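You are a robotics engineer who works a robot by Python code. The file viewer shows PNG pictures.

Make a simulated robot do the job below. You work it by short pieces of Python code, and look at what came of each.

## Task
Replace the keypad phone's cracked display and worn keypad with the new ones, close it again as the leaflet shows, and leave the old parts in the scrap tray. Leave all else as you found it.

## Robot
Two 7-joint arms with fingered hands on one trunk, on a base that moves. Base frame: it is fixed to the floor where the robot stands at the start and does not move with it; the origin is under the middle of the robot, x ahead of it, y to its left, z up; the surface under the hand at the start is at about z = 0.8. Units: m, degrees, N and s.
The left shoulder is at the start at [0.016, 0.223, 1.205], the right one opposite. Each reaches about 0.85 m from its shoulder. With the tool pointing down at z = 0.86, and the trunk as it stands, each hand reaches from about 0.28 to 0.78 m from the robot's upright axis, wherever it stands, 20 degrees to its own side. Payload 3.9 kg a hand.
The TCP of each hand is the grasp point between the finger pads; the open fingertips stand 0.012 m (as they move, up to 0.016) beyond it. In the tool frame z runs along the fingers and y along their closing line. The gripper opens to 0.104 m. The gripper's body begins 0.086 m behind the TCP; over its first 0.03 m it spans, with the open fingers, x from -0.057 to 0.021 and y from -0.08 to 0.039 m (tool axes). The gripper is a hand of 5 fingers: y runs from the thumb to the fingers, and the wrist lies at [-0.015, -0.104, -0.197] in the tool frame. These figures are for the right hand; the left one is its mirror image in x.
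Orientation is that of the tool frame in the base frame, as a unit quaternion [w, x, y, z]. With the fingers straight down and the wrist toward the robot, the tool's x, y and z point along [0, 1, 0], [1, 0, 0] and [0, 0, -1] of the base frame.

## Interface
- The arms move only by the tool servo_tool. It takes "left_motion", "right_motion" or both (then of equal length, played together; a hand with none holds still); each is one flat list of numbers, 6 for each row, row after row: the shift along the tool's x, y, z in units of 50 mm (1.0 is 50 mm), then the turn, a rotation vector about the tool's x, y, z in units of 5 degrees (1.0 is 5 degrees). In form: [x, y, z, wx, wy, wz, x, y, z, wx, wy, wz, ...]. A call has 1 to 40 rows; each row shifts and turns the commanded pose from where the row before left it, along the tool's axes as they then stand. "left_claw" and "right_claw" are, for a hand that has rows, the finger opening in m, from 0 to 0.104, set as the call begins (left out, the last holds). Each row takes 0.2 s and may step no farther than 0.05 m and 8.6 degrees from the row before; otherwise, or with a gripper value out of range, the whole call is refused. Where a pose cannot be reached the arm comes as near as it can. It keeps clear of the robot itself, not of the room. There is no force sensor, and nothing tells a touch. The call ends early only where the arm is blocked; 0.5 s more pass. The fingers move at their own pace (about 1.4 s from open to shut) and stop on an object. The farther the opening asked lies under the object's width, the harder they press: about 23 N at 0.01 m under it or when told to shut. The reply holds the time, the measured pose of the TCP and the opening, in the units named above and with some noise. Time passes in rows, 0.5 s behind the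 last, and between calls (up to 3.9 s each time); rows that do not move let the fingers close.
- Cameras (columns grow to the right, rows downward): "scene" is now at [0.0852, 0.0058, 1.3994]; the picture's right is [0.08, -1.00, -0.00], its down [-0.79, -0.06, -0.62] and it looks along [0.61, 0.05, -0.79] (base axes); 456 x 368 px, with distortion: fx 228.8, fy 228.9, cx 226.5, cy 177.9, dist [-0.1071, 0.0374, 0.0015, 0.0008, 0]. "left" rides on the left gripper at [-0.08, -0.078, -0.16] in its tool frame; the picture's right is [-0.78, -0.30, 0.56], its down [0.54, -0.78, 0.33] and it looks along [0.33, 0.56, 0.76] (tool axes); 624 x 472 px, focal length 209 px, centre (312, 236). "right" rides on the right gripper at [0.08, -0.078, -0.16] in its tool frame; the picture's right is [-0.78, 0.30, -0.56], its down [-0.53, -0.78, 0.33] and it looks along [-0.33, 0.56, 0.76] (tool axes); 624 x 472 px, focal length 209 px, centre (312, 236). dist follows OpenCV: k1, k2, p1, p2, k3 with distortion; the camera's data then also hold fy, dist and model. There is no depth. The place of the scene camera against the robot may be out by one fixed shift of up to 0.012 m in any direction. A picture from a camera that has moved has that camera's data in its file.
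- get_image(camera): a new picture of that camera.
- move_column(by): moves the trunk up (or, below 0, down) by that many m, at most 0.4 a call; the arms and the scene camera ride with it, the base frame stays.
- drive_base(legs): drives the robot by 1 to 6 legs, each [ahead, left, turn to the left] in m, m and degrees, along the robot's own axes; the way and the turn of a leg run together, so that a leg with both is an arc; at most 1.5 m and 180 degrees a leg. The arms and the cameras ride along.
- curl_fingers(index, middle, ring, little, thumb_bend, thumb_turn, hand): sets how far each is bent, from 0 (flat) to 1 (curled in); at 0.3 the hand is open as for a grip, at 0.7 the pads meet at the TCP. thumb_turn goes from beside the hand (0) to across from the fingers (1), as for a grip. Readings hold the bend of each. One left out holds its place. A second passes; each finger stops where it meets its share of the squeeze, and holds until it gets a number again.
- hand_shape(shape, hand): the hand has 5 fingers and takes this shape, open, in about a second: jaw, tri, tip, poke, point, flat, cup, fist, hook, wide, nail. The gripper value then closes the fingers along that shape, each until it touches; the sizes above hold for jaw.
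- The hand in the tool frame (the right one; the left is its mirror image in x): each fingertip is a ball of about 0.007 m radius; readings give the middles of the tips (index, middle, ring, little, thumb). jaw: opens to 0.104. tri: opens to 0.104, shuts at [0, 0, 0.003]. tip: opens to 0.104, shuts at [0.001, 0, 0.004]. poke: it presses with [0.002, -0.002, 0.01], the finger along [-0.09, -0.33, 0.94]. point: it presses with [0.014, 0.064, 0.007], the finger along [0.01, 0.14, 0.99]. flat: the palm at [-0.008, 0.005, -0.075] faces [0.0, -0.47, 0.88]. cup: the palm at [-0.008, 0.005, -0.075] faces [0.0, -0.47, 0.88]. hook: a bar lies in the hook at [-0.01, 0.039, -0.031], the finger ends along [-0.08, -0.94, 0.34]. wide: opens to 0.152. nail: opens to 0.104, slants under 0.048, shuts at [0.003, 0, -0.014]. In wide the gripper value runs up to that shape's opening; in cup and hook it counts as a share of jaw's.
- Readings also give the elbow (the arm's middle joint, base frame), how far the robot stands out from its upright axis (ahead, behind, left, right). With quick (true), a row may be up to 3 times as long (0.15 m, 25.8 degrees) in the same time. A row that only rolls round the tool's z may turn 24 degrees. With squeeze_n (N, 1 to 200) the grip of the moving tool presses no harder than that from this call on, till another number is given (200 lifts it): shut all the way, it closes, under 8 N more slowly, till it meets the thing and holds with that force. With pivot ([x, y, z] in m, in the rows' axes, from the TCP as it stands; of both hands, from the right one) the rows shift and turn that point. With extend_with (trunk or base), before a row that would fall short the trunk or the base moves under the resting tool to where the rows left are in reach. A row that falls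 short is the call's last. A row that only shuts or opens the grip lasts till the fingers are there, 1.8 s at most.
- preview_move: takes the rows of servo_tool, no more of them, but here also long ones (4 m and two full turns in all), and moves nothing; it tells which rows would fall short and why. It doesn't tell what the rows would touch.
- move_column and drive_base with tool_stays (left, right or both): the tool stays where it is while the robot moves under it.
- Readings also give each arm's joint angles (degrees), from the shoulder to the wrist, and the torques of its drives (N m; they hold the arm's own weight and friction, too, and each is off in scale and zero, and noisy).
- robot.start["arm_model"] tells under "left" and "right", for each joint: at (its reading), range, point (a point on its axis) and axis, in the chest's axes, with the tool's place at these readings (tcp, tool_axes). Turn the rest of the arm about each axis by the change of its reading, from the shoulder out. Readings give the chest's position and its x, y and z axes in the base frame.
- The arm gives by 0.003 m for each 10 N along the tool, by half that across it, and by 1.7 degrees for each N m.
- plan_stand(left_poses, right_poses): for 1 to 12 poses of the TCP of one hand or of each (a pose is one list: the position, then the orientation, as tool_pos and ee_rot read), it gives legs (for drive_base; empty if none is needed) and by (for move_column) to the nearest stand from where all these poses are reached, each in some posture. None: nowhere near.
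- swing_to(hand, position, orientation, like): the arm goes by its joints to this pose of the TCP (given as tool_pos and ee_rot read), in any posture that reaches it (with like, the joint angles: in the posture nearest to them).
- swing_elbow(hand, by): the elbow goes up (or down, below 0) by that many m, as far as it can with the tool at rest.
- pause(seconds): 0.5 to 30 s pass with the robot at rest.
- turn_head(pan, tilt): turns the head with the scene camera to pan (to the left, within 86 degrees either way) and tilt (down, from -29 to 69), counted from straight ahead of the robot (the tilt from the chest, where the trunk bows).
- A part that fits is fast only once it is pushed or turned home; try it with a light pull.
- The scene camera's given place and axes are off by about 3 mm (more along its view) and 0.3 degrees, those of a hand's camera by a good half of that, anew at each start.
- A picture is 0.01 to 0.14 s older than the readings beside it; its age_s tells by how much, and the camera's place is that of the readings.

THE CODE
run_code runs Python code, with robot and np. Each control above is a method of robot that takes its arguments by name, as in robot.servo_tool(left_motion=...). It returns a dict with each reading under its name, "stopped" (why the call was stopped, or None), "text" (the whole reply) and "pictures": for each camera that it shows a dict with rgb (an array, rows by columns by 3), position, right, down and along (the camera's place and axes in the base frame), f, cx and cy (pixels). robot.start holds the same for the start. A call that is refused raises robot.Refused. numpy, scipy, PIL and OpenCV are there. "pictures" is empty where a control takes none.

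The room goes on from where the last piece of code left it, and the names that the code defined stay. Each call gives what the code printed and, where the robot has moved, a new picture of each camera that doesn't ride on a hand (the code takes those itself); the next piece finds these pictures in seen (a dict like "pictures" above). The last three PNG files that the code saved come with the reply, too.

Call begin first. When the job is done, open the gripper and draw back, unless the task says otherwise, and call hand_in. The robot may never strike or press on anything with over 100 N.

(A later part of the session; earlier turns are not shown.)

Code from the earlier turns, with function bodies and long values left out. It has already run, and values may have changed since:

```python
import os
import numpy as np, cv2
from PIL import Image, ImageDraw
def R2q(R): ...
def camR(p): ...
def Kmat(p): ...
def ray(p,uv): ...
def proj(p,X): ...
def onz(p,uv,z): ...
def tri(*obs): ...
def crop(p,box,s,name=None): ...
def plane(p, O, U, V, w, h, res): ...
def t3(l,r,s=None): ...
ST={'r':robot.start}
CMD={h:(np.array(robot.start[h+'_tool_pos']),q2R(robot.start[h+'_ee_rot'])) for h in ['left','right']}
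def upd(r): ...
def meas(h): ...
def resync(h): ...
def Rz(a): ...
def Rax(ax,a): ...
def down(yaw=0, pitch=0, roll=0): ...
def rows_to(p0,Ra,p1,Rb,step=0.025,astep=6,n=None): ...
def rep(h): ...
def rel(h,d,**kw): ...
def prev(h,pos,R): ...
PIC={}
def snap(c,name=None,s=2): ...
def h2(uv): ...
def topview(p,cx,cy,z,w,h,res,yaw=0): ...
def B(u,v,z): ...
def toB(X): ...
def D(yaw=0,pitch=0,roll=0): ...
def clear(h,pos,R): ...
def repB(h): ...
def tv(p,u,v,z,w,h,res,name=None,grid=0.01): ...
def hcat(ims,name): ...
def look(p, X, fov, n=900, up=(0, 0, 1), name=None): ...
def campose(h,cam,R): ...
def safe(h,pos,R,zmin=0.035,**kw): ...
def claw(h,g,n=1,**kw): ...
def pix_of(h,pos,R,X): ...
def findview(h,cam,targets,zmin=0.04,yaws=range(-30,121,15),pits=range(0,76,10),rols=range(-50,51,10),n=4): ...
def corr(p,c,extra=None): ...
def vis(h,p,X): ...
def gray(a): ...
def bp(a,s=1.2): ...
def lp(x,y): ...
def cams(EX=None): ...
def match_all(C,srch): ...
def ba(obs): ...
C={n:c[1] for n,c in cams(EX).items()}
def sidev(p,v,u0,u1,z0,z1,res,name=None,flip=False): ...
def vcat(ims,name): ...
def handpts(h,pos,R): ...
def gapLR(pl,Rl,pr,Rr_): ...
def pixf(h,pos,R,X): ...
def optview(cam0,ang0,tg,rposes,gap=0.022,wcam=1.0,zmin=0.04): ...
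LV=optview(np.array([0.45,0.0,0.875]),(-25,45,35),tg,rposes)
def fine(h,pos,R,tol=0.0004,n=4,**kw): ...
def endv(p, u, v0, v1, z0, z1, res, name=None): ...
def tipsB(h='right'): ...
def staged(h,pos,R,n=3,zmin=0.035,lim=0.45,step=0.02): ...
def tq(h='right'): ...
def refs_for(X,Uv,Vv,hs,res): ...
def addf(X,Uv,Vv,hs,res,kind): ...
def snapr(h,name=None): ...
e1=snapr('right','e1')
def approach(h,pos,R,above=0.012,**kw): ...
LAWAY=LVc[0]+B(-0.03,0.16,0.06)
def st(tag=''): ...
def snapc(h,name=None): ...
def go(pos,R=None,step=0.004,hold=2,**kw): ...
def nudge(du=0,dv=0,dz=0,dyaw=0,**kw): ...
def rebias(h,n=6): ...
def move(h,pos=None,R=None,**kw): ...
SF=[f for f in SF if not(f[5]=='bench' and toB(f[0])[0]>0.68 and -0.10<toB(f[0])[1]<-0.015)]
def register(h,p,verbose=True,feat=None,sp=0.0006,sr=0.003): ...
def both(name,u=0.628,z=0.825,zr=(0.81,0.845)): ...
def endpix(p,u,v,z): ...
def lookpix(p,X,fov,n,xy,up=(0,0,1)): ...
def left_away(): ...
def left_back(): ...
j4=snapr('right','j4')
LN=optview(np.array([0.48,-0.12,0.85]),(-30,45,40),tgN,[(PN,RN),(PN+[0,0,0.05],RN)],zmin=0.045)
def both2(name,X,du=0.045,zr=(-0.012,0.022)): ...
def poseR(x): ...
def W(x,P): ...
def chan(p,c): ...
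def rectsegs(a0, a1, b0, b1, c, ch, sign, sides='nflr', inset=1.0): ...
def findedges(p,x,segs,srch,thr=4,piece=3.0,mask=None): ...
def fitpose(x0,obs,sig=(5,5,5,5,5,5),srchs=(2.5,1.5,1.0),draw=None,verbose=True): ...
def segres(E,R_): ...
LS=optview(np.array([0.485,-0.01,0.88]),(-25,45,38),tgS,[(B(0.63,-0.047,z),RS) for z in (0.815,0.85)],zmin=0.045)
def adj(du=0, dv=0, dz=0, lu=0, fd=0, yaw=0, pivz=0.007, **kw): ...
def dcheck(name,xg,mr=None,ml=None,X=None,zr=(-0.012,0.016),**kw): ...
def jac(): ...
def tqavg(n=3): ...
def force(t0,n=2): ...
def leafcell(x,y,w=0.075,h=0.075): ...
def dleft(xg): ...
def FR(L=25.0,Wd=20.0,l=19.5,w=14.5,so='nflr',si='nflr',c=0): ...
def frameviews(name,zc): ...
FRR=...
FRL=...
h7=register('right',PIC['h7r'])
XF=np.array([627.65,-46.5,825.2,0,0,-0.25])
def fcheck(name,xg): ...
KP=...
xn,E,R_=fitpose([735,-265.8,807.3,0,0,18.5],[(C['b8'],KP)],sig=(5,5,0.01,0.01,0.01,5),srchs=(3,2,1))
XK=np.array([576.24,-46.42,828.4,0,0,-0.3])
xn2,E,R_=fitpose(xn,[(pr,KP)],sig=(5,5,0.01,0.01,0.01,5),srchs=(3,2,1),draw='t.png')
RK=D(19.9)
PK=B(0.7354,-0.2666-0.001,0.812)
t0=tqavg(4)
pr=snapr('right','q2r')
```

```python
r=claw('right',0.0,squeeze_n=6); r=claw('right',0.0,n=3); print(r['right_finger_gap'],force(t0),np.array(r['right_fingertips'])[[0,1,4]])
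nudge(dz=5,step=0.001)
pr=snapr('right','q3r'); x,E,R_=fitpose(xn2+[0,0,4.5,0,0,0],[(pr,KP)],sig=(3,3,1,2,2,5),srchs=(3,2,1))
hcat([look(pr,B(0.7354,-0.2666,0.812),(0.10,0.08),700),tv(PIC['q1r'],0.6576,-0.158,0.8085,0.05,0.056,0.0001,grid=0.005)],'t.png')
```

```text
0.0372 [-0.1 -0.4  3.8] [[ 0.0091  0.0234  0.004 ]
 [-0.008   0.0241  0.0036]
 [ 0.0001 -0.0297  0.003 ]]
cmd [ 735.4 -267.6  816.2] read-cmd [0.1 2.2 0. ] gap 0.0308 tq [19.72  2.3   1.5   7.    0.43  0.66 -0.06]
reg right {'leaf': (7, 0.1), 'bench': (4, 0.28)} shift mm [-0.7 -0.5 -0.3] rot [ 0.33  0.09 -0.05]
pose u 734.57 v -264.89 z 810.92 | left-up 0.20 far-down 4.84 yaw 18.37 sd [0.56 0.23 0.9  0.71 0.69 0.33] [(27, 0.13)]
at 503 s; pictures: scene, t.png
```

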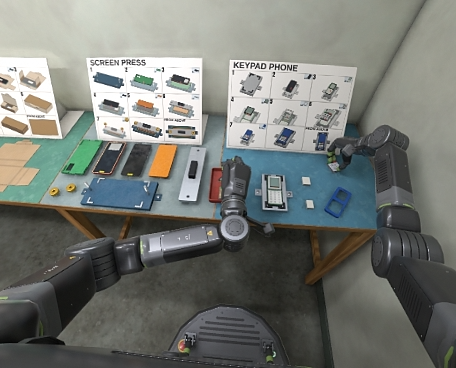

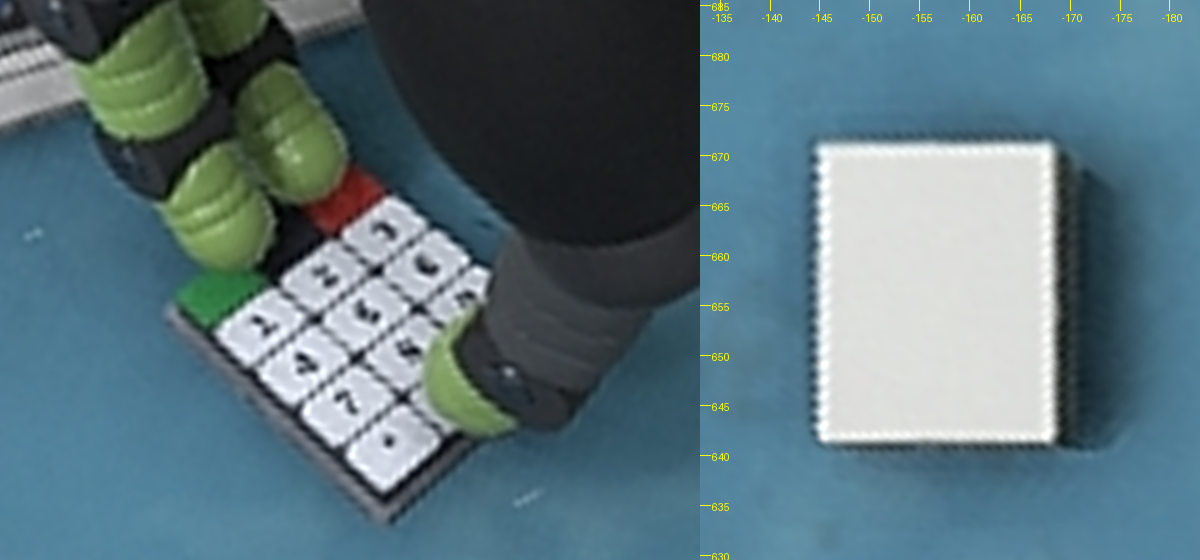

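```python
r=claw('right',0.054); print(r['right_finger_gap'])
nudge(dz=10,step=0.003,hold=0); go(PK+B(-0.012,0,0.06),step=0.01)
pr=snapr('right','q4r'); xn3,E,R_=fitpose(xn2,[(pr,KP)],sig=(5,5,0.01,0.01,0.01,5),srchs=(3,2,1))
for yaw,P in [(-70,B(0.735,-0.2666,0.795)),(-90,B(0.656,-0.157,0.803)),(-90,B(0.576,-0.046,0.816))]:
    for rol in (0,):
        print(yaw,prev('right',P,D(yaw,1,rol)).split('\n')[0][:200],clear('right',P,D(yaw,1,rol)),gapLR(*CMD['left'],P,D(yaw)))
```

```text
0.0553
cmd [ 735.4 -267.6  826.2] read-cmd [-0.7  2.4 -0.3] gap 0.0535 tq [22.93  2.44  1.58  7.59  0.49  1.05  0.  ]
cmd [ 723.4 -267.6  872. ] read-cmd [-0.6  1.9 -0. ] gap 0.0535 tq [20.89  2.73  2.22  7.76  0.47  0.85  0.02]
reg right {'leaf': (10, 0.14), 'bench': (6, 0.16)} shift mm [-0.4  0.  -1.2] rot [ 0.15  0.08 -0.06]
pose u 737.12 v -265.85 z 807.30 | left-up -0.00 far-down 0.00 yaw 19.08 sd [0.06 0.08 0.01 0.01 0.01 0.31] [(24, 0.09)]
-70 every row is in reach {'bench': -0.021, 'leaf': 0.008, 'wall': 0.079} 0.16071914923084846
-90 every row is in reach {'bench': -0.013, 'leaf': 0.086, 'wall': 0.201} 0.041211083835987164
-90 right hand would fall short: row 14 (row 14: the arm would meet the robot's body; short by 0.018 m and 7.0 degrees; the last pose is in reach with the trunk moved by -0.05 m; with extend_with the robo {'bench': 0.0, 'leaf': 0.163, 'wall': 0.312} -0.028069634121380964
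at 507 s; pictures: scene
```

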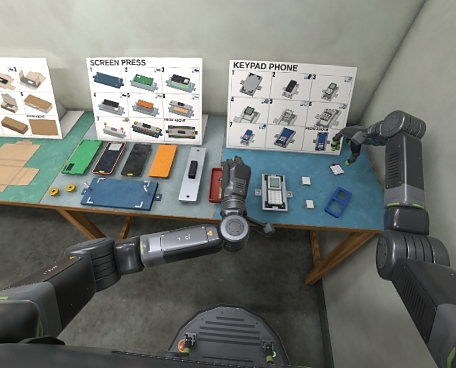

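```python
rel('left',[0,0,0.02],quiet=True); safe('left',LAWAY,LS[1],quiet=True)
staged('right',B(0.69,-0.25,0.875),D(19),1)
upd(robot.hand_shape(shape='nail',hand='right')); claw('right',0.044,n=4)
staged('right',B(0.70,-0.26,0.875),D(-71,1),4)
RK=D(-70.9,1,0)
staged('right',B(0.735,-0.266,0.845),RK,1,zmin=0.02); move('right',hold=2,quiet=True)
pr=snapr('right','q5r'); xn4,E,R_=fitpose(xn3,[(pr,KP)],sig=(5,5,0.01,0.01,0.01,5),srchs=(3.5,2,1),draw='t.png')
```

```text
right t 511.7 pos [ 0.6425 -0.3527  0.8738] err mm [ 0.1  2.2 -1.2] rot err [ 0.1  0.1 -0.3] gap 0.0535 stopped None
right B [ 0.6898 -0.2478  0.8738] elbow [ 0.3155 -0.251   0.9624] j [37.5, 16.8, 3.4, 77.2, 28.2, -81.2, -24.0] out [0.661, 0.355, 0.529, 0.409]
right t 520.8 pos [ 0.652  -0.3644  0.8748] err mm [ 1.3  1.9 -0.2] rot err [-0.1 -0.  -0.1] gap 0.0437 stopped None
right B [ 0.701  -0.2579  0.8748] elbow [ 0.3583 -0.1948  0.9923] j [46.8, 7.9, -12.5, 65.3, -22.6, -98.5, 70.2] out [0.637, 0.356, 0.529, 0.389]
right t 521.9 pos [ 0.686  -0.3751  0.8444] err mm [ 1.7  2.6 -0.6] rot err [-0.1 -0.2 -0.2] gap 0.0437 stopped None
right B [ 0.7362 -0.2632  0.8444] elbow [ 0.3826 -0.1866  1.0201] j [53.3, 6.2, -12.7, 47.0, -22.9, -87.7, 74.2] out [0.672, 0.356, 0.529, 0.395]
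reg right {'leaf': (4, 0.14), 'bench': (1, 1.33)} shift mm [-0.4  1.1 -0.9] rot [ 0.16  0.01 -0.06]
pose u 736.40 v -265.85 z 807.30 | left-up -0.00 far-down 0.00 yaw 19.98 sd [0.1  0.07 0.01 0.01 0.01 0.47] [(20, 0.13)]
at 523 s; pictures: scene, t.png
```

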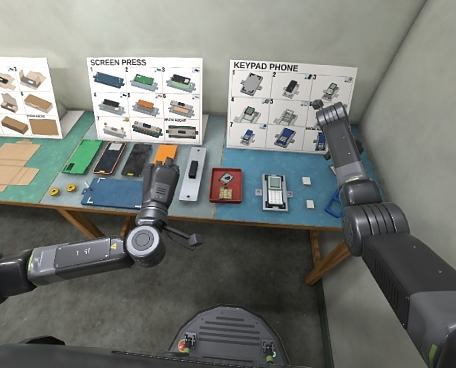

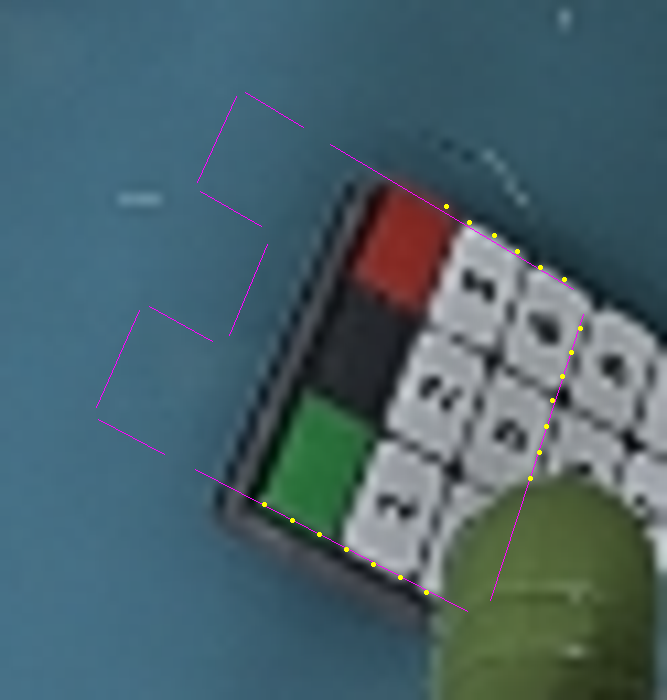

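```python
g=[719.5,-272,807.3,0,0,20]
xn4,E,R_=fitpose(g,[(PIC['q4r'],KP)],sig=(5,5,0.01,0.01,0.01,5),srchs=(3.5,2,1),draw='t2.png')
xn5,E,R_=fitpose(g,[(PIC['q5r'],KP)],sig=(5,5,0.01,0.01,0.01,5),srchs=(3.5,2,1),draw='t.png')
hcat([Image.open('t2.png').copy(),Image.open('t.png').copy()],'t.png'); os.remove('t2.png')
```

```text
pose u 719.57 v -271.66 z 807.30 | left-up -0.00 far-down 0.00 yaw 18.97 sd [0.05 0.05 0.01 0.01 0.01 0.16] [(47, 0.11)]
pose u 719.18 v -272.16 z 807.30 | left-up -0.00 far-down 0.00 yaw 20.01 sd [0.05 0.06 0.01 0.01 0.01 0.19] [(42, 0.15)]
at 523 s; pictures: t.png
```

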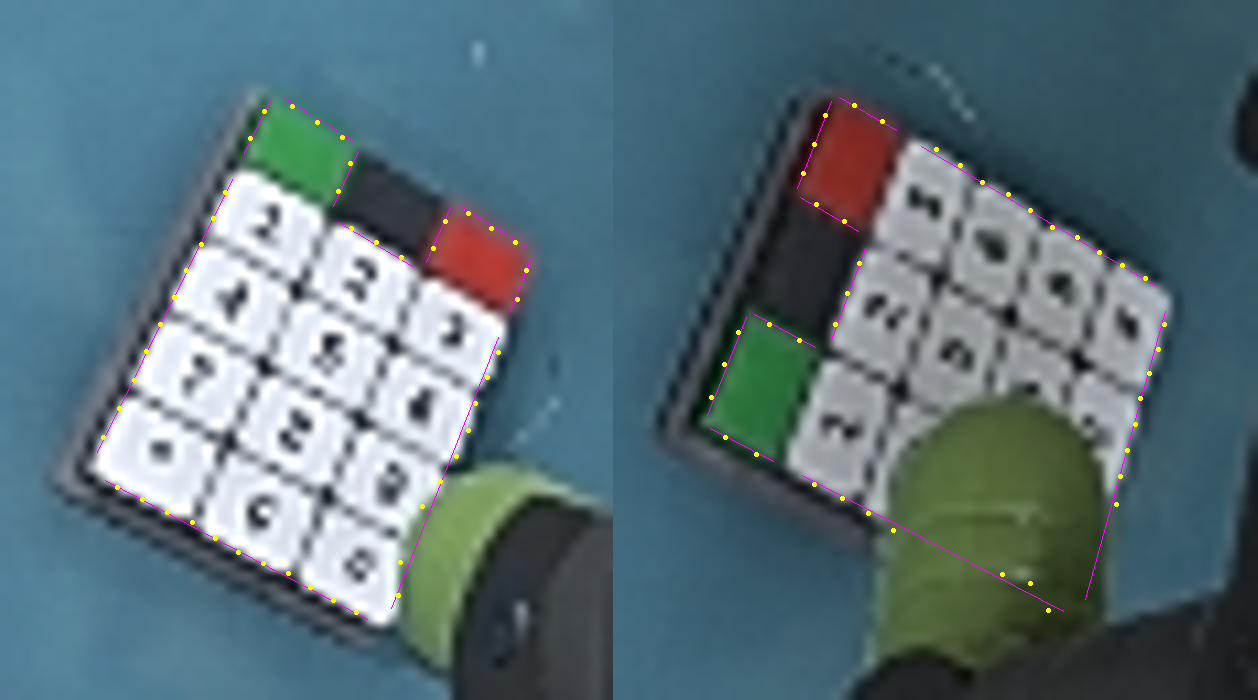

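```python
RK=D(-70.5,1,0)
PK=B(0.7194-0.0003,-0.2719-0.0015,0.80)-RK@np.array([0.002,-0.0007,0])
go(PK+[0,0,0.03],RK,step=0.008)
go(PK+[0,0,0.012],RK,step=0.005); t0=tqavg(3)
pr=snapr('right','q6r'); a=look(pr,B(0.7194,-0.2719,0.81),(0.11,0.08),700)
go(PK+[0,0,-0.001],RK,step=0.003); print(force(t0)); t0=tqavg(4)
for i in range(8):
    move('right',CMD['right'][0]+[0,0,-0.002 if i<2 else -0.0007],quiet=True,hold=2); F=force(t0); print(round(CMD['right'][0][2]*1000,1),F)
    if F[2]>1.2: break
pr=snapr('right','q7r'); hcat([a,look(pr,B(0.7194,-0.2719,0.805),(0.11,0.08),700)],'t.png')
```

```text
cmd [ 717.4 -274.7  830. ] read-cmd [-1.3  2.2 -0.7] gap 0.0437 tq [22.47  1.    1.25  7.23 -0.78  0.47 -0.1 ]
cmd [ 717.4 -274.7  812. ] read-cmd [ 0.1  2.6 -1.2] gap 0.0437 tq [22.46  0.66  1.09  7.53 -0.8   0.24 -0.03]
register: too few 2
cmd [ 717.4 -274.7  799. ] read-cmd [ 0.2  1.3 -1.1] gap 0.0437 tq [22.9   0.58  0.73  7.58 -0.77  0.28 -0.04]
[-0.  -0.2 -0.1]
797.0 [-0.2  0.1  0.4]
795.0 [ 0.3 -0.2 -0.6]
794.3 [0.1 0.3 0.7]
793.6 [ 0.7 -0.9  1.7]
register: too few 1
at 533 s; pictures: scene, t.png
```

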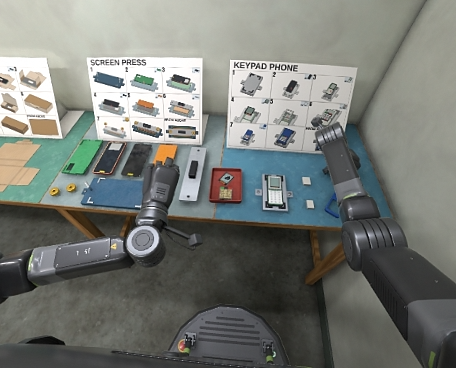

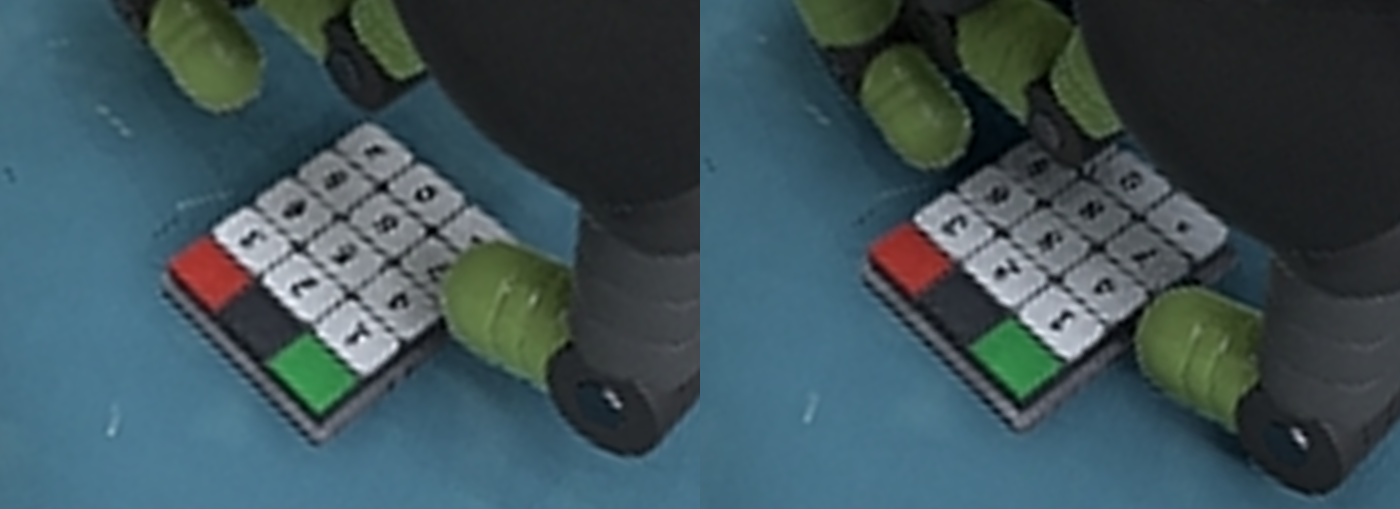

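```python
r=claw('right',0.0,squeeze_n=5); r=claw('right',0.0,n=3); print(r['right_finger_gap'],force(t0),np.array(r['right_fingertips'])[[0,4]])
pr=snapc('right','q8r'); x,E,R_=fitpose(xn5,[(pr,KP)],sig=(5,5,0.01,0.01,0.01,5),srchs=(3.5,2,1))
nudge(dz=6,step=0.0015)
pr=snapc('right','q9r'); x2,E,R_=fitpose(x+[0,0,5,0,0,0],[(pr,KP)],sig=(1,1,2,4,4,3),srchs=(3.5,2,1),draw='t2.png')
look(pr,B(0.7194,-0.2719,0.81),(0.11,0.08),700,name='t.png')
```

```text
0.0336 [-0.1  0.5  1.7] [[ 0.002   0.024  -0.014 ]
 [ 0.0022 -0.0257 -0.0152]]
pose u 719.75 v -274.26 z 807.30 | left-up -0.00 far-down 0.00 yaw 19.24 sd [0.05 0.06 0.01 0.01 0.01 0.19] [(40, 0.25)]
cmd [ 717.4 -274.7  799.6] read-cmd [ 0.   2.  -1.2] gap 0.0334 tq [23.22  0.8   0.98  7.22 -0.84  0.32  0.01]
pose u 719.95 v -273.92 z 813.09 | left-up -1.75 far-down 1.21 yaw 18.65 sd [0.17 0.42 0.6  0.5  0.4  0.23] [(43, 0.17)]
at 537 s; pictures: scene, t2.png, t.png
```

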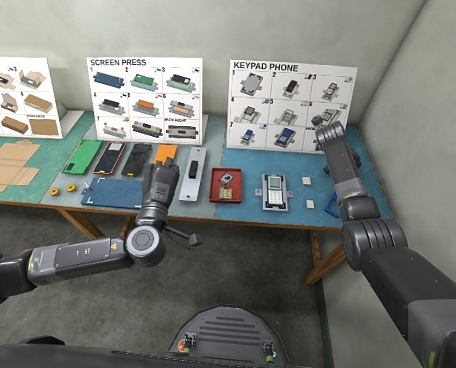

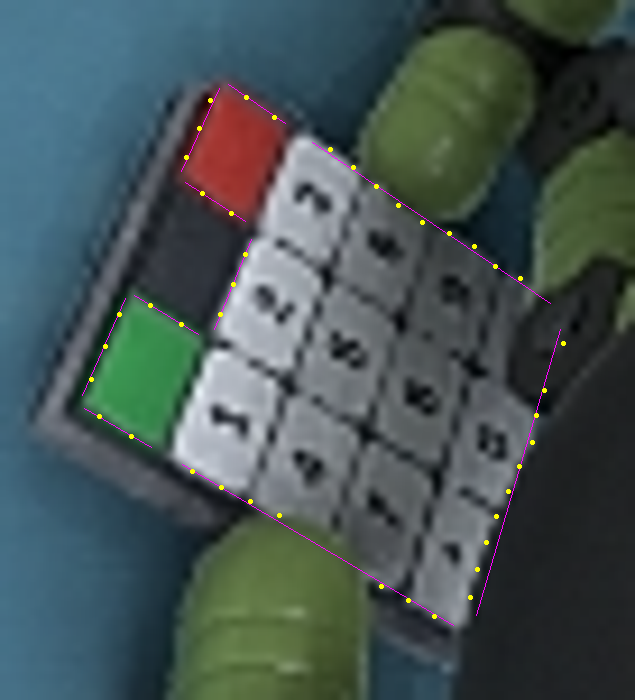

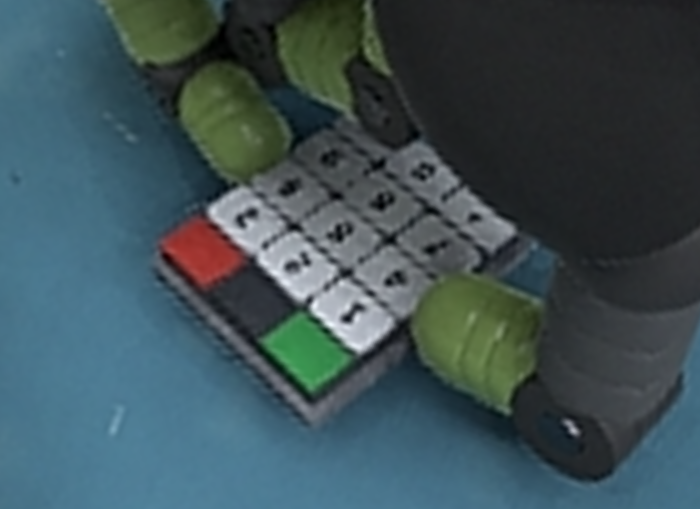

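```python
nudge(dz=30,step=0.006,hold=0)
RK2=D(-89.6,1,0); PK2=B(0.6538,-0.1581,0.8024)
print(prev('right',PK2,RK2).split('\n')[0])
go(PK2+[0,0,0.027],RK2,step=0.008,astep=3); repB('right')
go(PK2+[0,0,0.006],RK2,step=0.005); t0=tqavg(3)
pr=snapr('right','r1r'); x,E,R_=fitpose([656.5,-156.8,821.8,0,0,0],[(pr,KP)],sig=(3,3,0.5,3,3,3),srchs=(3.5,2,1),draw='t2.png')
look(pr,B(0.6565,-0.157,0.815),(0.14,0.10),800,name='t.png')
```

```text
cmd [ 717.4 -274.7  829.6] read-cmd [-0.5  1.4 -0.4] gap 0.0334 tq [23.31  0.84  1.25  6.99 -0.8   0.29 -0.06]
every row is in reach
cmd [ 653.8 -158.1  829.4] read-cmd [-0.3  1.7 -1.6] gap 0.0333 tq [21.82 -0.88  1.13  6.66 -0.68  0.   -0.08]
right B [ 0.6535 -0.1564  0.8278] elbow [ 0.3494 -0.1376  0.9771] j [44.3, -2.1, -19.3, 60.9, -27.2, -110.6, 96.3] out [0.583, 0.356, 0.53, 0.286]
cmd [ 653.8 -158.1  808.4] read-cmd [ 0.6  3.  -0.9] gap 0.0333 tq [20.6  -0.89  1.47  6.84 -0.8  -0.13 -0.09]
reg right {'leaf': (2, 0.35), 'bench': (1, 0.76)} shift mm [ 0.  1. -1.] rot [-0.12 -0.13 -0.15]
pose u 656.78 v -156.20 z 821.27 | left-up -1.52 far-down 1.18 yaw 1.24 sd [0.17 0.2  0.36 0.34 0.31 0.17] [(39, 0.12)]
at 544 s; pictures: scene, t2.png, t.png
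```

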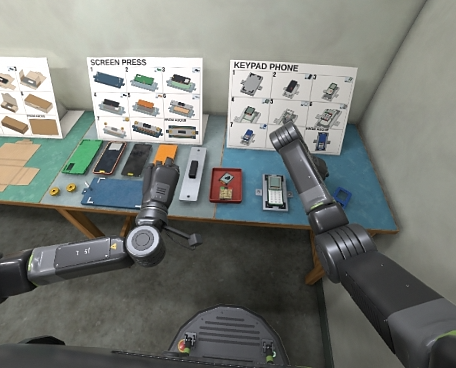

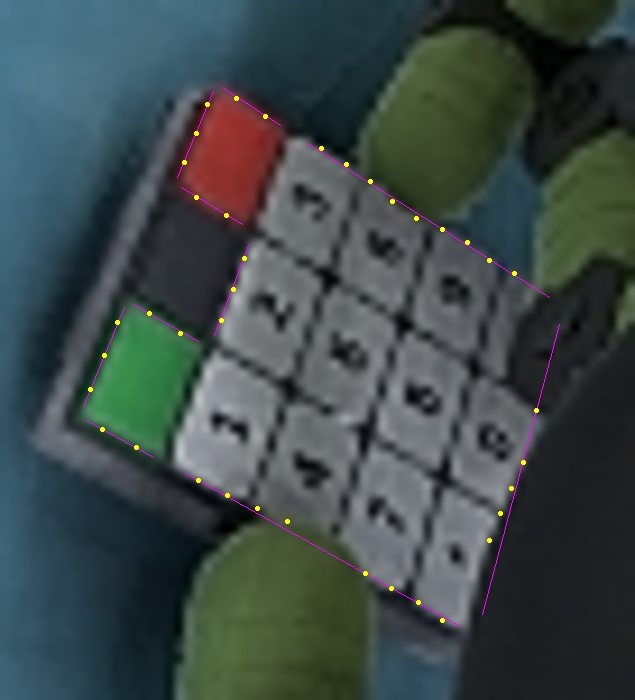

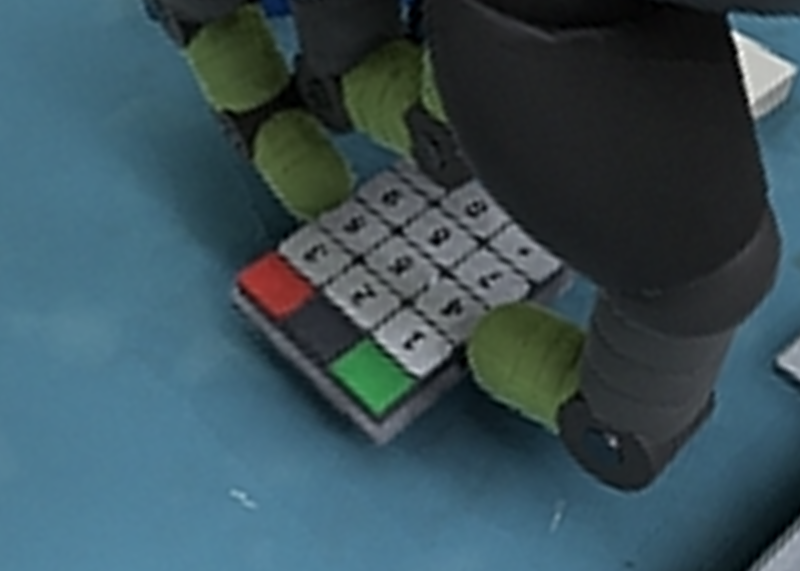

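```python
for i in range(8):
    move('right',CMD['right'][0]+[0,0,-0.002 if i<2 else -0.0007],quiet=True,hold=2); F=force(t0); print(round(CMD['right'][0][2]*1000,1),F)
    if F[2]>1.0 and i>=2: break
r=claw('right',0.044,n=1); r=claw('right',0.044,n=2); print(r['right_finger_gap'])
nudge(dz=14,step=0.003,hold=0); nudge(dz=50,step=0.012)
staged('right',B(0.68,-0.19,0.875),D(0,1),3)
move('right',hold=2,quiet=True); pr=snapr('right','r2r')
xk1,E,R_=fitpose([656.8,-156.2,815.9,0,0,1],[(pr,KP)],sig=(5,5,0.01,0.01,0.01,5),srchs=(3.5,2,1),draw='t.png')
```

```text
806.4 [ 0.3 -0.4 -0.6]
804.4 [ 0.3 -0.3 -0.3]
803.7 [0.3 0.3 1.2]
0.0442
cmd [ 653.8 -158.1  817.7] read-cmd [-0.2  1.2 -2.5] gap 0.0442 tq [21.82 -0.78  1.97  6.86 -0.79 -0.14 -0.08]
cmd [ 653.8 -158.1  867.7] read-cmd [-0.6  2.1 -2.3] gap 0.0442 tq [20.84 -0.85  0.5   6.57 -0.75  0.05  0.02]
right t 556.5 pos [ 0.642  -0.2925  0.873 ] err mm [ 0.1  1.5 -2. ] rot err [ 0.   0.1 -0.2] gap 0.0442 stopped None
right B [ 0.6799 -0.1885  0.873 ] elbow [ 0.3009 -0.2924  0.9689] j [36.2, 25.8, -22.0, 88.6, 23.1, -76.5, 19.8] out [0.651, 0.356, 0.529, 0.433]
reg right {'leaf': (12, 0.03), 'dot': (7, 0.05), 'bench': (6, 0.23)} shift mm [ 0.2  1.3 -1.9] rot [-0.21  0.11  0.2 ]
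pose u 656.13 v -156.44 z 815.90 | left-up -0.00 far-down 0.00 yaw 1.18 sd [0.04 0.04 0.01 0.01 0.01 0.14] [(48, 0.17)]
at 557 s; pictures: scene, t.png
```

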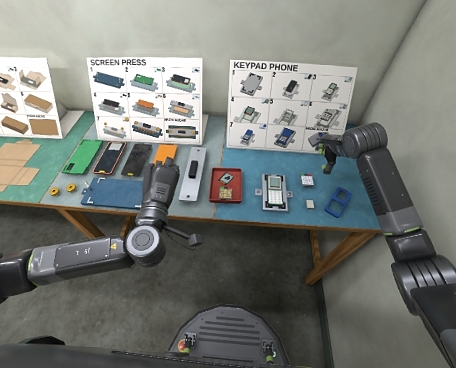

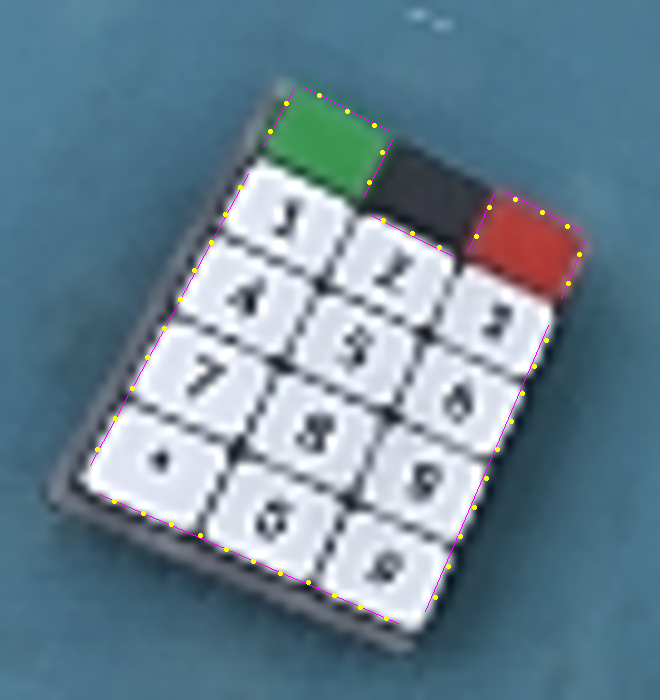

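```python
RK=D(91.2,1,1.2); PK=B(0.6562-0.0002,-0.1564-0.0012,0.8032)-RK@np.array([0.002,-0.0007,0])
staged('right',PK+[0,0,0.06],RK,4)
print(gapLR(*LN,PK,RK),gapLR(*LN,PK+[0,0,0.06],RK))
LN2=(LN[0]+B(0,0.008,0),LN[1])
safe('left',LN2[0]+[0,0,0.025],LN2[1],quiet=True); safe('left',*LN2,quiet=True,hold=2)
go(PK+[0,0,0.02],RK,step=0.008)
go(PK+[0,0,0.0],RK,step=0.003)
pl,pr=both2('r3',(0.6562,-0.1564,0.812),du=0.048,zr=(-0.014,0.02))
x,E,R_=fitpose(xk1,[(pr,KP),(pl,KP)])
```

```text
elbow 0.453 -> 0.405
right t 562.9 pos [ 0.6248 -0.256   0.8618] err mm [-0.5  1.9 -1.4] rot err [-0.1 -0.1 -0. ] gap 0.0442 stopped None
right B [ 0.6572 -0.1551  0.8618] elbow [ 0.3745 -0.2626  1.0366] j [55.1, 19.9, -21.7, 48.0, 67.6, -96.4, -84.3] out [0.624, 0.356, 0.529, 0.397]
0.04821948867744102 0.012534208786005474
cmd [ 658.  -156.9  823.2] read-cmd [ 0.6  2.7 -0.7] gap 0.0442 tq [22.24  1.09  3.54  6.42  0.94 -0.1   0.04]
cmd [ 658.  -156.9  803.2] read-cmd [-0.5  2.7 -2.2] gap 0.0442 tq [22.78  1.4   3.32  6.41  0.95 -0.1   0.03]
reg left {'leaf': (7, 0.16), 'dot': (15, 0.11)} shift mm [-1.6  0.1  1.3] rot [ 0.12  0.03 -0.15]
reg right {'dot': (15, 0.08), 'bench': (5, 0.26)} shift mm [ 0.4  1.3 -1.6] rot [-0.18 -0.02 -0.05]
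pose u 656.41 v -156.15 z 816.36 | left-up -0.40 far-down -0.15 yaw 0.39 sd [0.05 0.03 0.03 0.11 0.07 0.14] [(33, 0.21), (46, 0.16)]
at 571 s; pictures: scene, t.png
```

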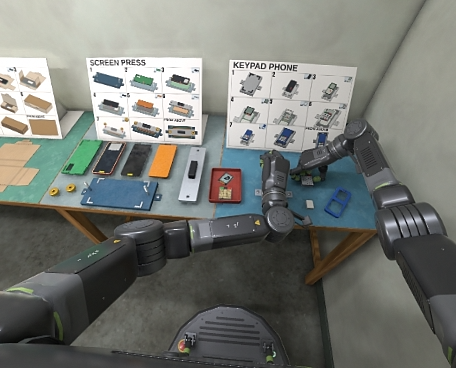

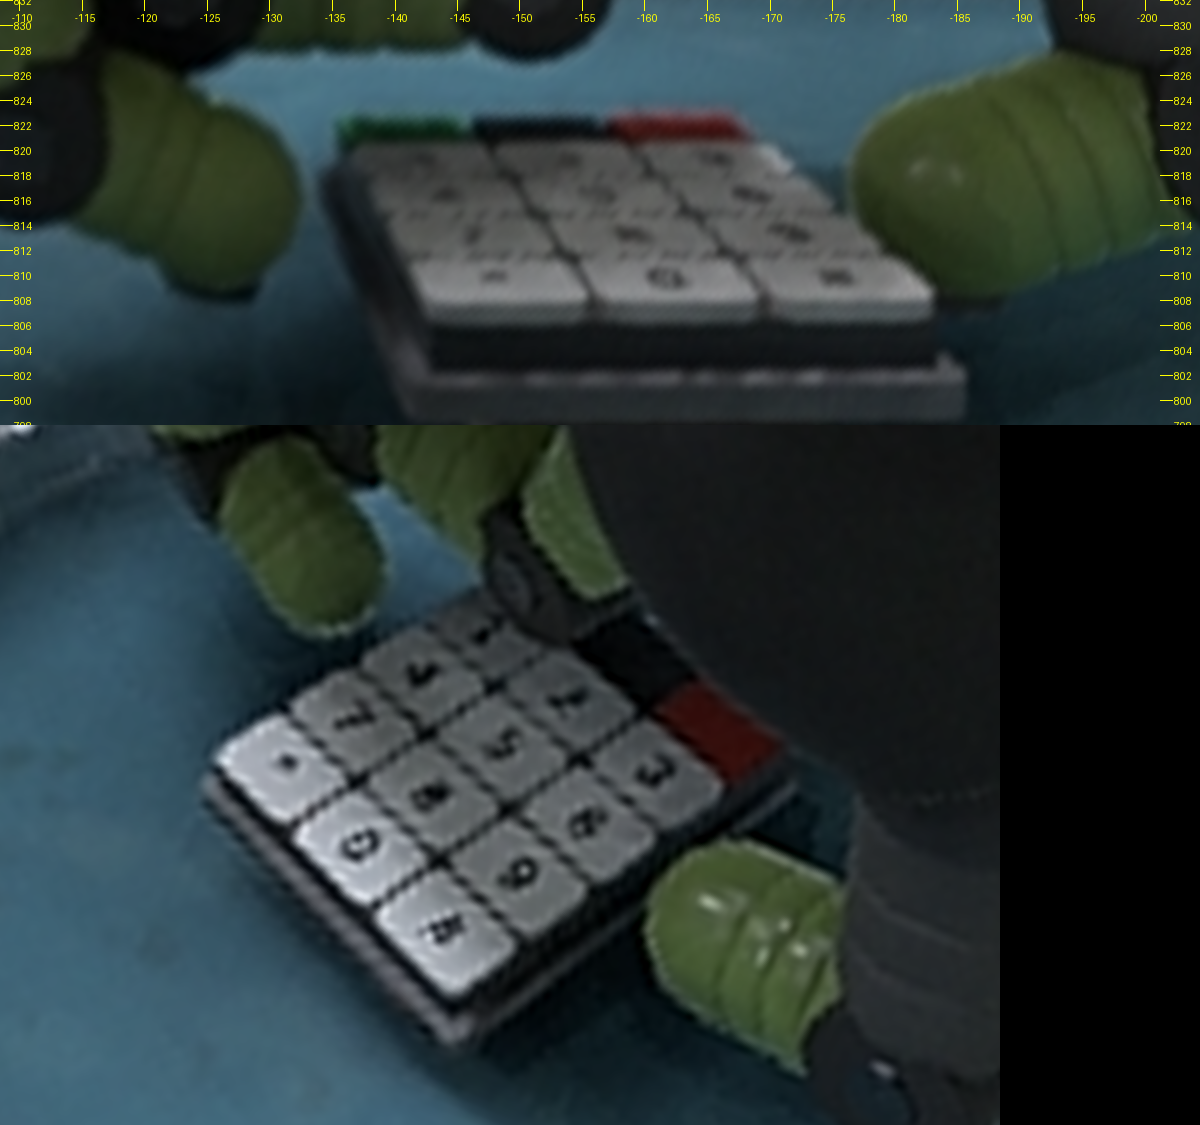

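```python
nudge(dv=-1.2,dyaw=-0.5)
r=claw('right',0.0,squeeze_n=5); r=claw('right',0.0,n=3); print(r['right_finger_gap'],np.array(r['right_fingertips'])[[0,4]])
nudge(dz=5,step=0.001)
pl,pr=both2('r4',(0.6562,-0.1564,0.817),du=0.048,zr=(-0.018,0.016))
x,E,R_=fitpose(x+[0,0,5,0,0,0],[(pr,KP),(pl,KP)],srchs=(3,2,1))
xk2=x; ck=toB(CMD['right'][0])*1000
rposes=[(B(0.578,-0.047,z),D(90,1,1.2)) for z in (0.815,0.84)]
tgK=[B(0.548,-0.072,0.818),B(0.548,-0.022,0.818),B(0.60,-0.08,0.84),B(0.60,-0.015,0.84)]
LK=optview(np.array([0.43,-0.01,0.878]),(-25,45,38),tgK,rposes,zmin=0.045); print(prev('left',*LK).split('\n')[0])
```

```text
cmd [ 658.  -158.1  803.2] read-cmd [ 0.1  3.2 -1.7] gap 0.0442 tq [22.73  1.61  3.27  6.68  0.96 -0.06 -0.06]
0.033 [[ 0.0013  0.0235 -0.0141]
 [ 0.0024 -0.024  -0.0161]]
cmd [ 658.  -158.1  808.2] read-cmd [ 0.3  1.9 -1.1] gap 0.0329 tq [23.52  1.13  3.47  5.99  0.92 -0.04 -0.1 ]
reg left {'leaf': (7, 0.16), 'dot': (15, 0.11)} shift mm [-1.6  0.1  1.3] rot [ 0.12  0.02 -0.15]
reg right {'leaf': (1, 0.18), 'dot': (15, 0.09), 'bench': (6, 0.3)} shift mm [ 0.8  1.1 -1.7] rot [-0.25 -0.05  0.02]
pose u 656.03 v -157.64 z 820.29 | left-up -0.36 far-down -3.11 yaw 0.68 sd [0.05 0.03 0.04 0.14 0.08 0.13] [(35, 0.12), (38, 0.21)]
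cam [ 0.4308 -0.011   0.8775] ang [-27.9286  37.7812  48.842 ] tcp [0.5907 0.1001 0.8897] gap 0.02918123634537566 [(array([612.,  12.]), np.float64(0.071)), (array([515., 163.]), np.float64(0.092)), (array([485.,  42.]), np.float64(0.117)), (array([429., 161.]), np.float64(0.144))] {'bench': 0.071, 'leaf': 0.19, 'wall': 0.389}
every row is in reach
at 575 s; pictures: scene, t.png
```

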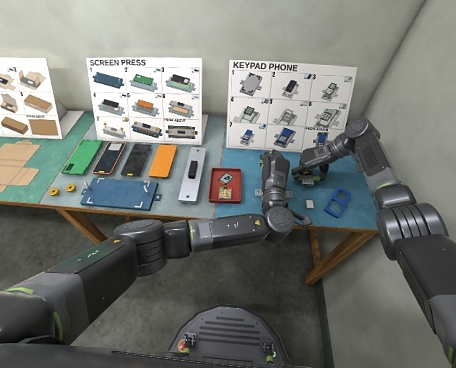

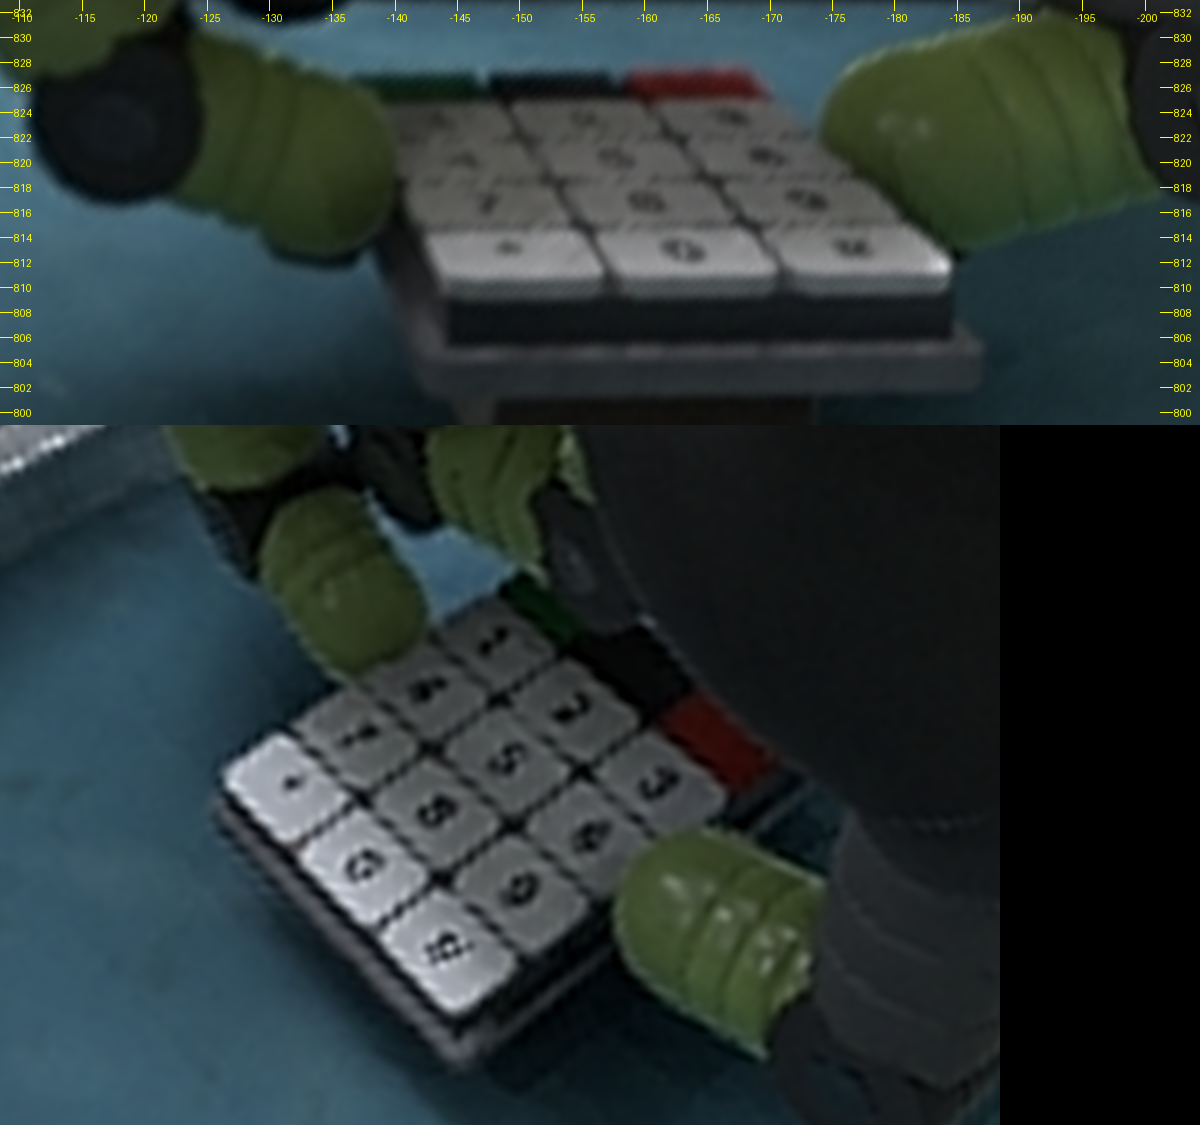

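```python
nudge(dz=22,step=0.005,hold=0)
adj(fd=2.8,yaw=-1.0,pivz=0.010,astep=1.5)
LKc=(LV[0]+B(0.003,-0.004,0.006),LV[1])
rel('left',[0,0,0.012],quiet=True); safe('left',LKc[0]+[0,0,0.012],LKc[1],quiet=True); safe('left',*LKc,quiet=True,hold=2)
print(gapLR(*LKc,B(0.578,-0.047,0.82),CMD['right'][1]),gapLR(*LKc,B(0.578,-0.047,0.85),CMD['right'][1]))
PL0=snapr('left','s0l')
off=ck[:2]-xk2[:2]
go(B((XK[0]+off[0])/1000,(XK[1]+off[1])/1000,0.845),step=0.008)
s0r=snapr('right','s0r'); s0l=snapr('left')
hcat([look(s0r,B(0.57,-0.047,0.825),(0.15,0.13),750),look(s0l,B(0.57,-0.047,0.835),(0.10,0.087),750)],'t.png')
```

```text
cmd [ 658.  -158.1  830.2] read-cmd [ 0.6  2.  -1.4] gap 0.0329 tq [23.97  1.64  4.04  6.32  1.   -0.09 -0.01]
cmd [ 657.5 -158.   830.2] read-cmd [ 1.2  2.  -1. ] gap 0.0329 tq [22.84  1.37  3.67  6.51  0.92  0.02  0.02]
0.04507162099339855 0.025639966697730793
reg left {'leaf': (14, 0.13), 'dot': (15, 0.16), 'bench': (2, 0.34)} shift mm [-0.2  0.3  0.5] rot [-0.04  0.15 -0.49]
cmd [578.2 -46.8 845. ] read-cmd [ 0.5  4.7 -1.8] gap 0.0329 tq [20.17  0.64  4.76  6.26  0.95  0.38 -0.04]
reg right {'dot': (3, 0.11), 'bench': (2, 0.9)} shift mm [ 0.3  1.1 -1.5] rot [0.19 0.21 0.19]
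reg left {'leaf': (3, 0.08), 'dot': (15, 0.15), 'bench': (3, 0.2)} shift mm [0.  0.6 0.7] rot [-0.02  0.16 -0.49]
at 585 s; pictures: scene, t.png
```

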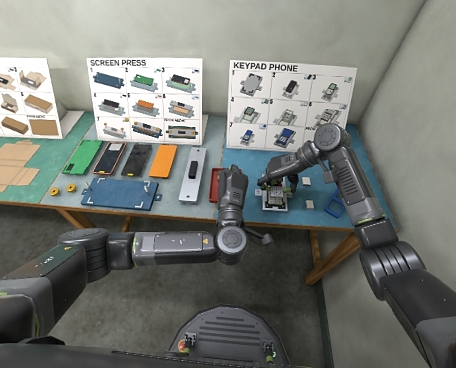

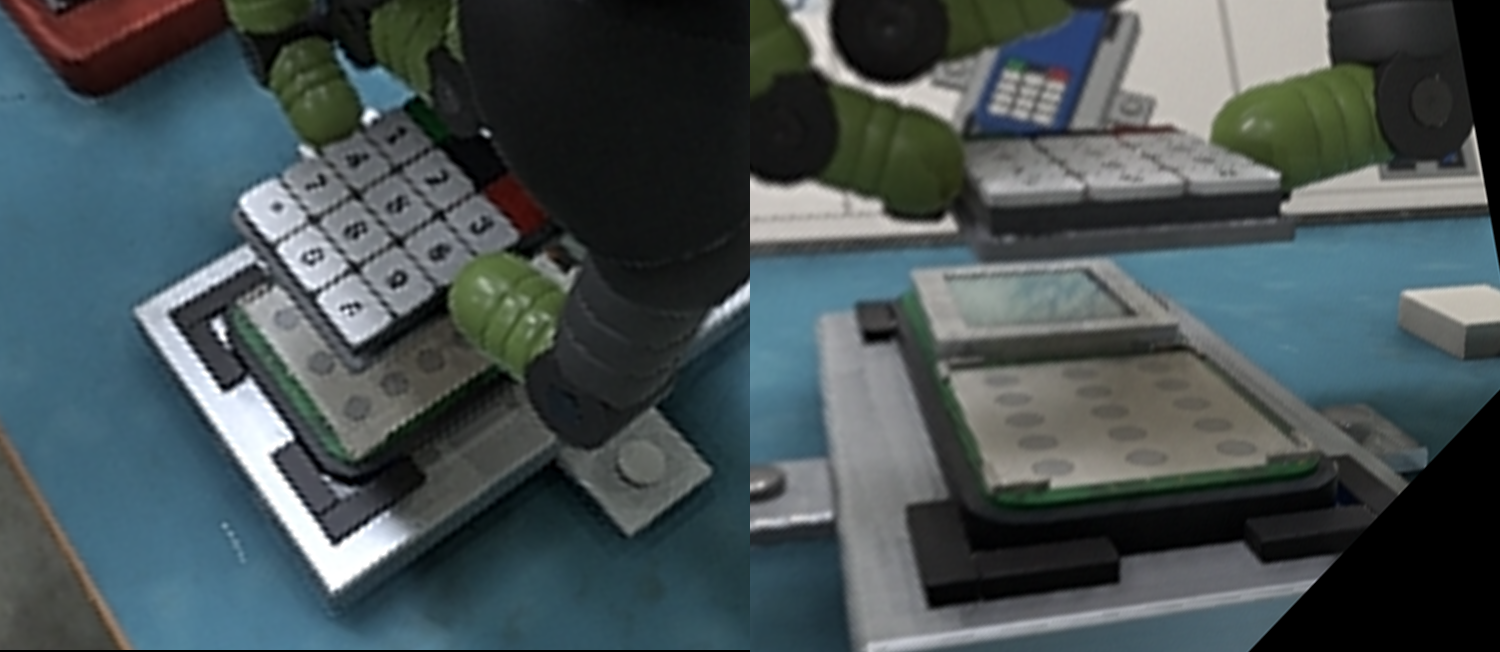

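```python
PH=CMD['right'][0].copy()
go(PH+B(0.022,0.006,-0.012),step=0.005); s1r=snapr('right','s1r'); s1l=snapr('left','s1l')
def jf(u,v,z,ref,hs=0.005): return (B(u,v,z),B(0,-1,0),B(-1,0,0),hs,0.00025,'dot',ref)
JP=[(0.5385,-0.0175,0.8163),(0.5385,-0.0755,0.8163),(0.541,-0.0375,0.8163),(0.541,-0.0545,0.8163),(0.533,-0.0115,0.8133),(0.533,-0.081,0.8133),(0.5605,-0.0755,0.8163),(0.5475,-0.0465,0.8208),(0.549,-0.066,0.8208),(0.549,-0.027,0.8208)]
JR=[jf(*p,s1r) for p in JP]+[jf(0.591,-0.1025,0.804,s1r),jf(0.602,-0.094,0.807,s1r),(B(0.521,-0.06,0.7997),B(0,-1,0),B(-1,0,0),0.008,0.0004,'bench',s1r)]
def left_fixed(ref):
    p=snapc('left'); q=dict(ref); q['rgb']=p['rgb']
    # small image shift against the reference, from the jig's left side and the leaflet
    return register('left',q,feat=[f[:6]+(ref,) for f in SF if f[5]=='leaf']+[jf(*p_,ref) for p_ in JP]+[jf(0.602,0.001,0.807,ref),jf(0.645,-0.02,0.8163,ref)],sp=0.0003,sr=0.0005)
def kcheck(name,xg,X=None,mr=None,ml=None,JRf=None,lref=None,uplane=0.5527,zr=(0.815,0.838),fov=(0.09,0.075),**kw):
    pl=left_fixed(s1l if lref is None else lref); pr=register('right',snapc('right'),feat=(JR if JRf is None else JRf)+[f for f in SF if f[5]=='bench']); PIC[name+'l']=pl; PIC[name+'r']=pr
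    X=XK if X is None else X
    x,E,R_=fitpose(xg,[(pr,KP if mr is None else mr),(pl,KP if ml is None else ml)],srchs=(2.5,1.7,1),**kw); print('off',np.round(x-X,2))
    vcat([endv(pl,uplane,-0.016,-0.078,zr[0],zr[1],0.00006),look(pr,B(*(X[:3]/1000-[0.003,0,0.004])),fov,900)],'t.png'); return x
go(PH+[0,0,-0.012],step=0.005,hold=0)
go(PH+[0,0,-0.023],step=0.003)
x=kcheck('s2',XK+[0,0,5.6,0,0,0],draw='t2.png')
```

```text
cmd [600.2 -40.8 833. ] read-cmd [ 0.3  4.7 -1.3] gap 0.0324 tq [20.27  0.77  4.65  6.41  0.94  0.47  0.  ]
reg right {'dot': (9, 0.13), 'bench': (3, 0.61)} shift mm [ 0.4  1.6 -2.3] rot [0.15 0.24 0.26]
reg left {'leaf': (5, 0.13), 'dot': (14, 0.22), 'bench': (3, 0.32)} shift mm [-0.5  0.5  0.8] rot [-0.06  0.11 -0.51]
cmd [578.2 -46.8 833. ] read-cmd [-0.3  4.7 -2.8] gap 0.0324 tq [18.81  0.81  4.71  6.52  0.97  0.32  0.01]
cmd [578.2 -46.8 822. ] read-cmd [ 0.8  4.8 -2.6] gap 0.0324 tq [19.    0.16  4.3   6.87  0.94  0.45 -0.04]
reg left {'leaf': (1, 0.06), 'dot': (9, 0.13)} shift mm [ 0.3 -0.  -0.1] rot [-0.01 -0.01 -0.  ]
reg right {'dot': (11, 0.26), 'bench': (3, 0.36)} shift mm [ 0.6  2.4 -2.8] rot [0.25 0.19 0.32]
pose u 576.34 v -44.94 z 834.18 | left-up 2.34 far-down 0.36 yaw 0.95 sd [0.05 0.04 0.03 0.13 0.09 0.16] [(33, 0.16), (23, 0.22)]
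off [0.1  1.48 5.78 2.34 0.36 1.25]
at 590 s; pictures: scene, t2.png, t.png
```

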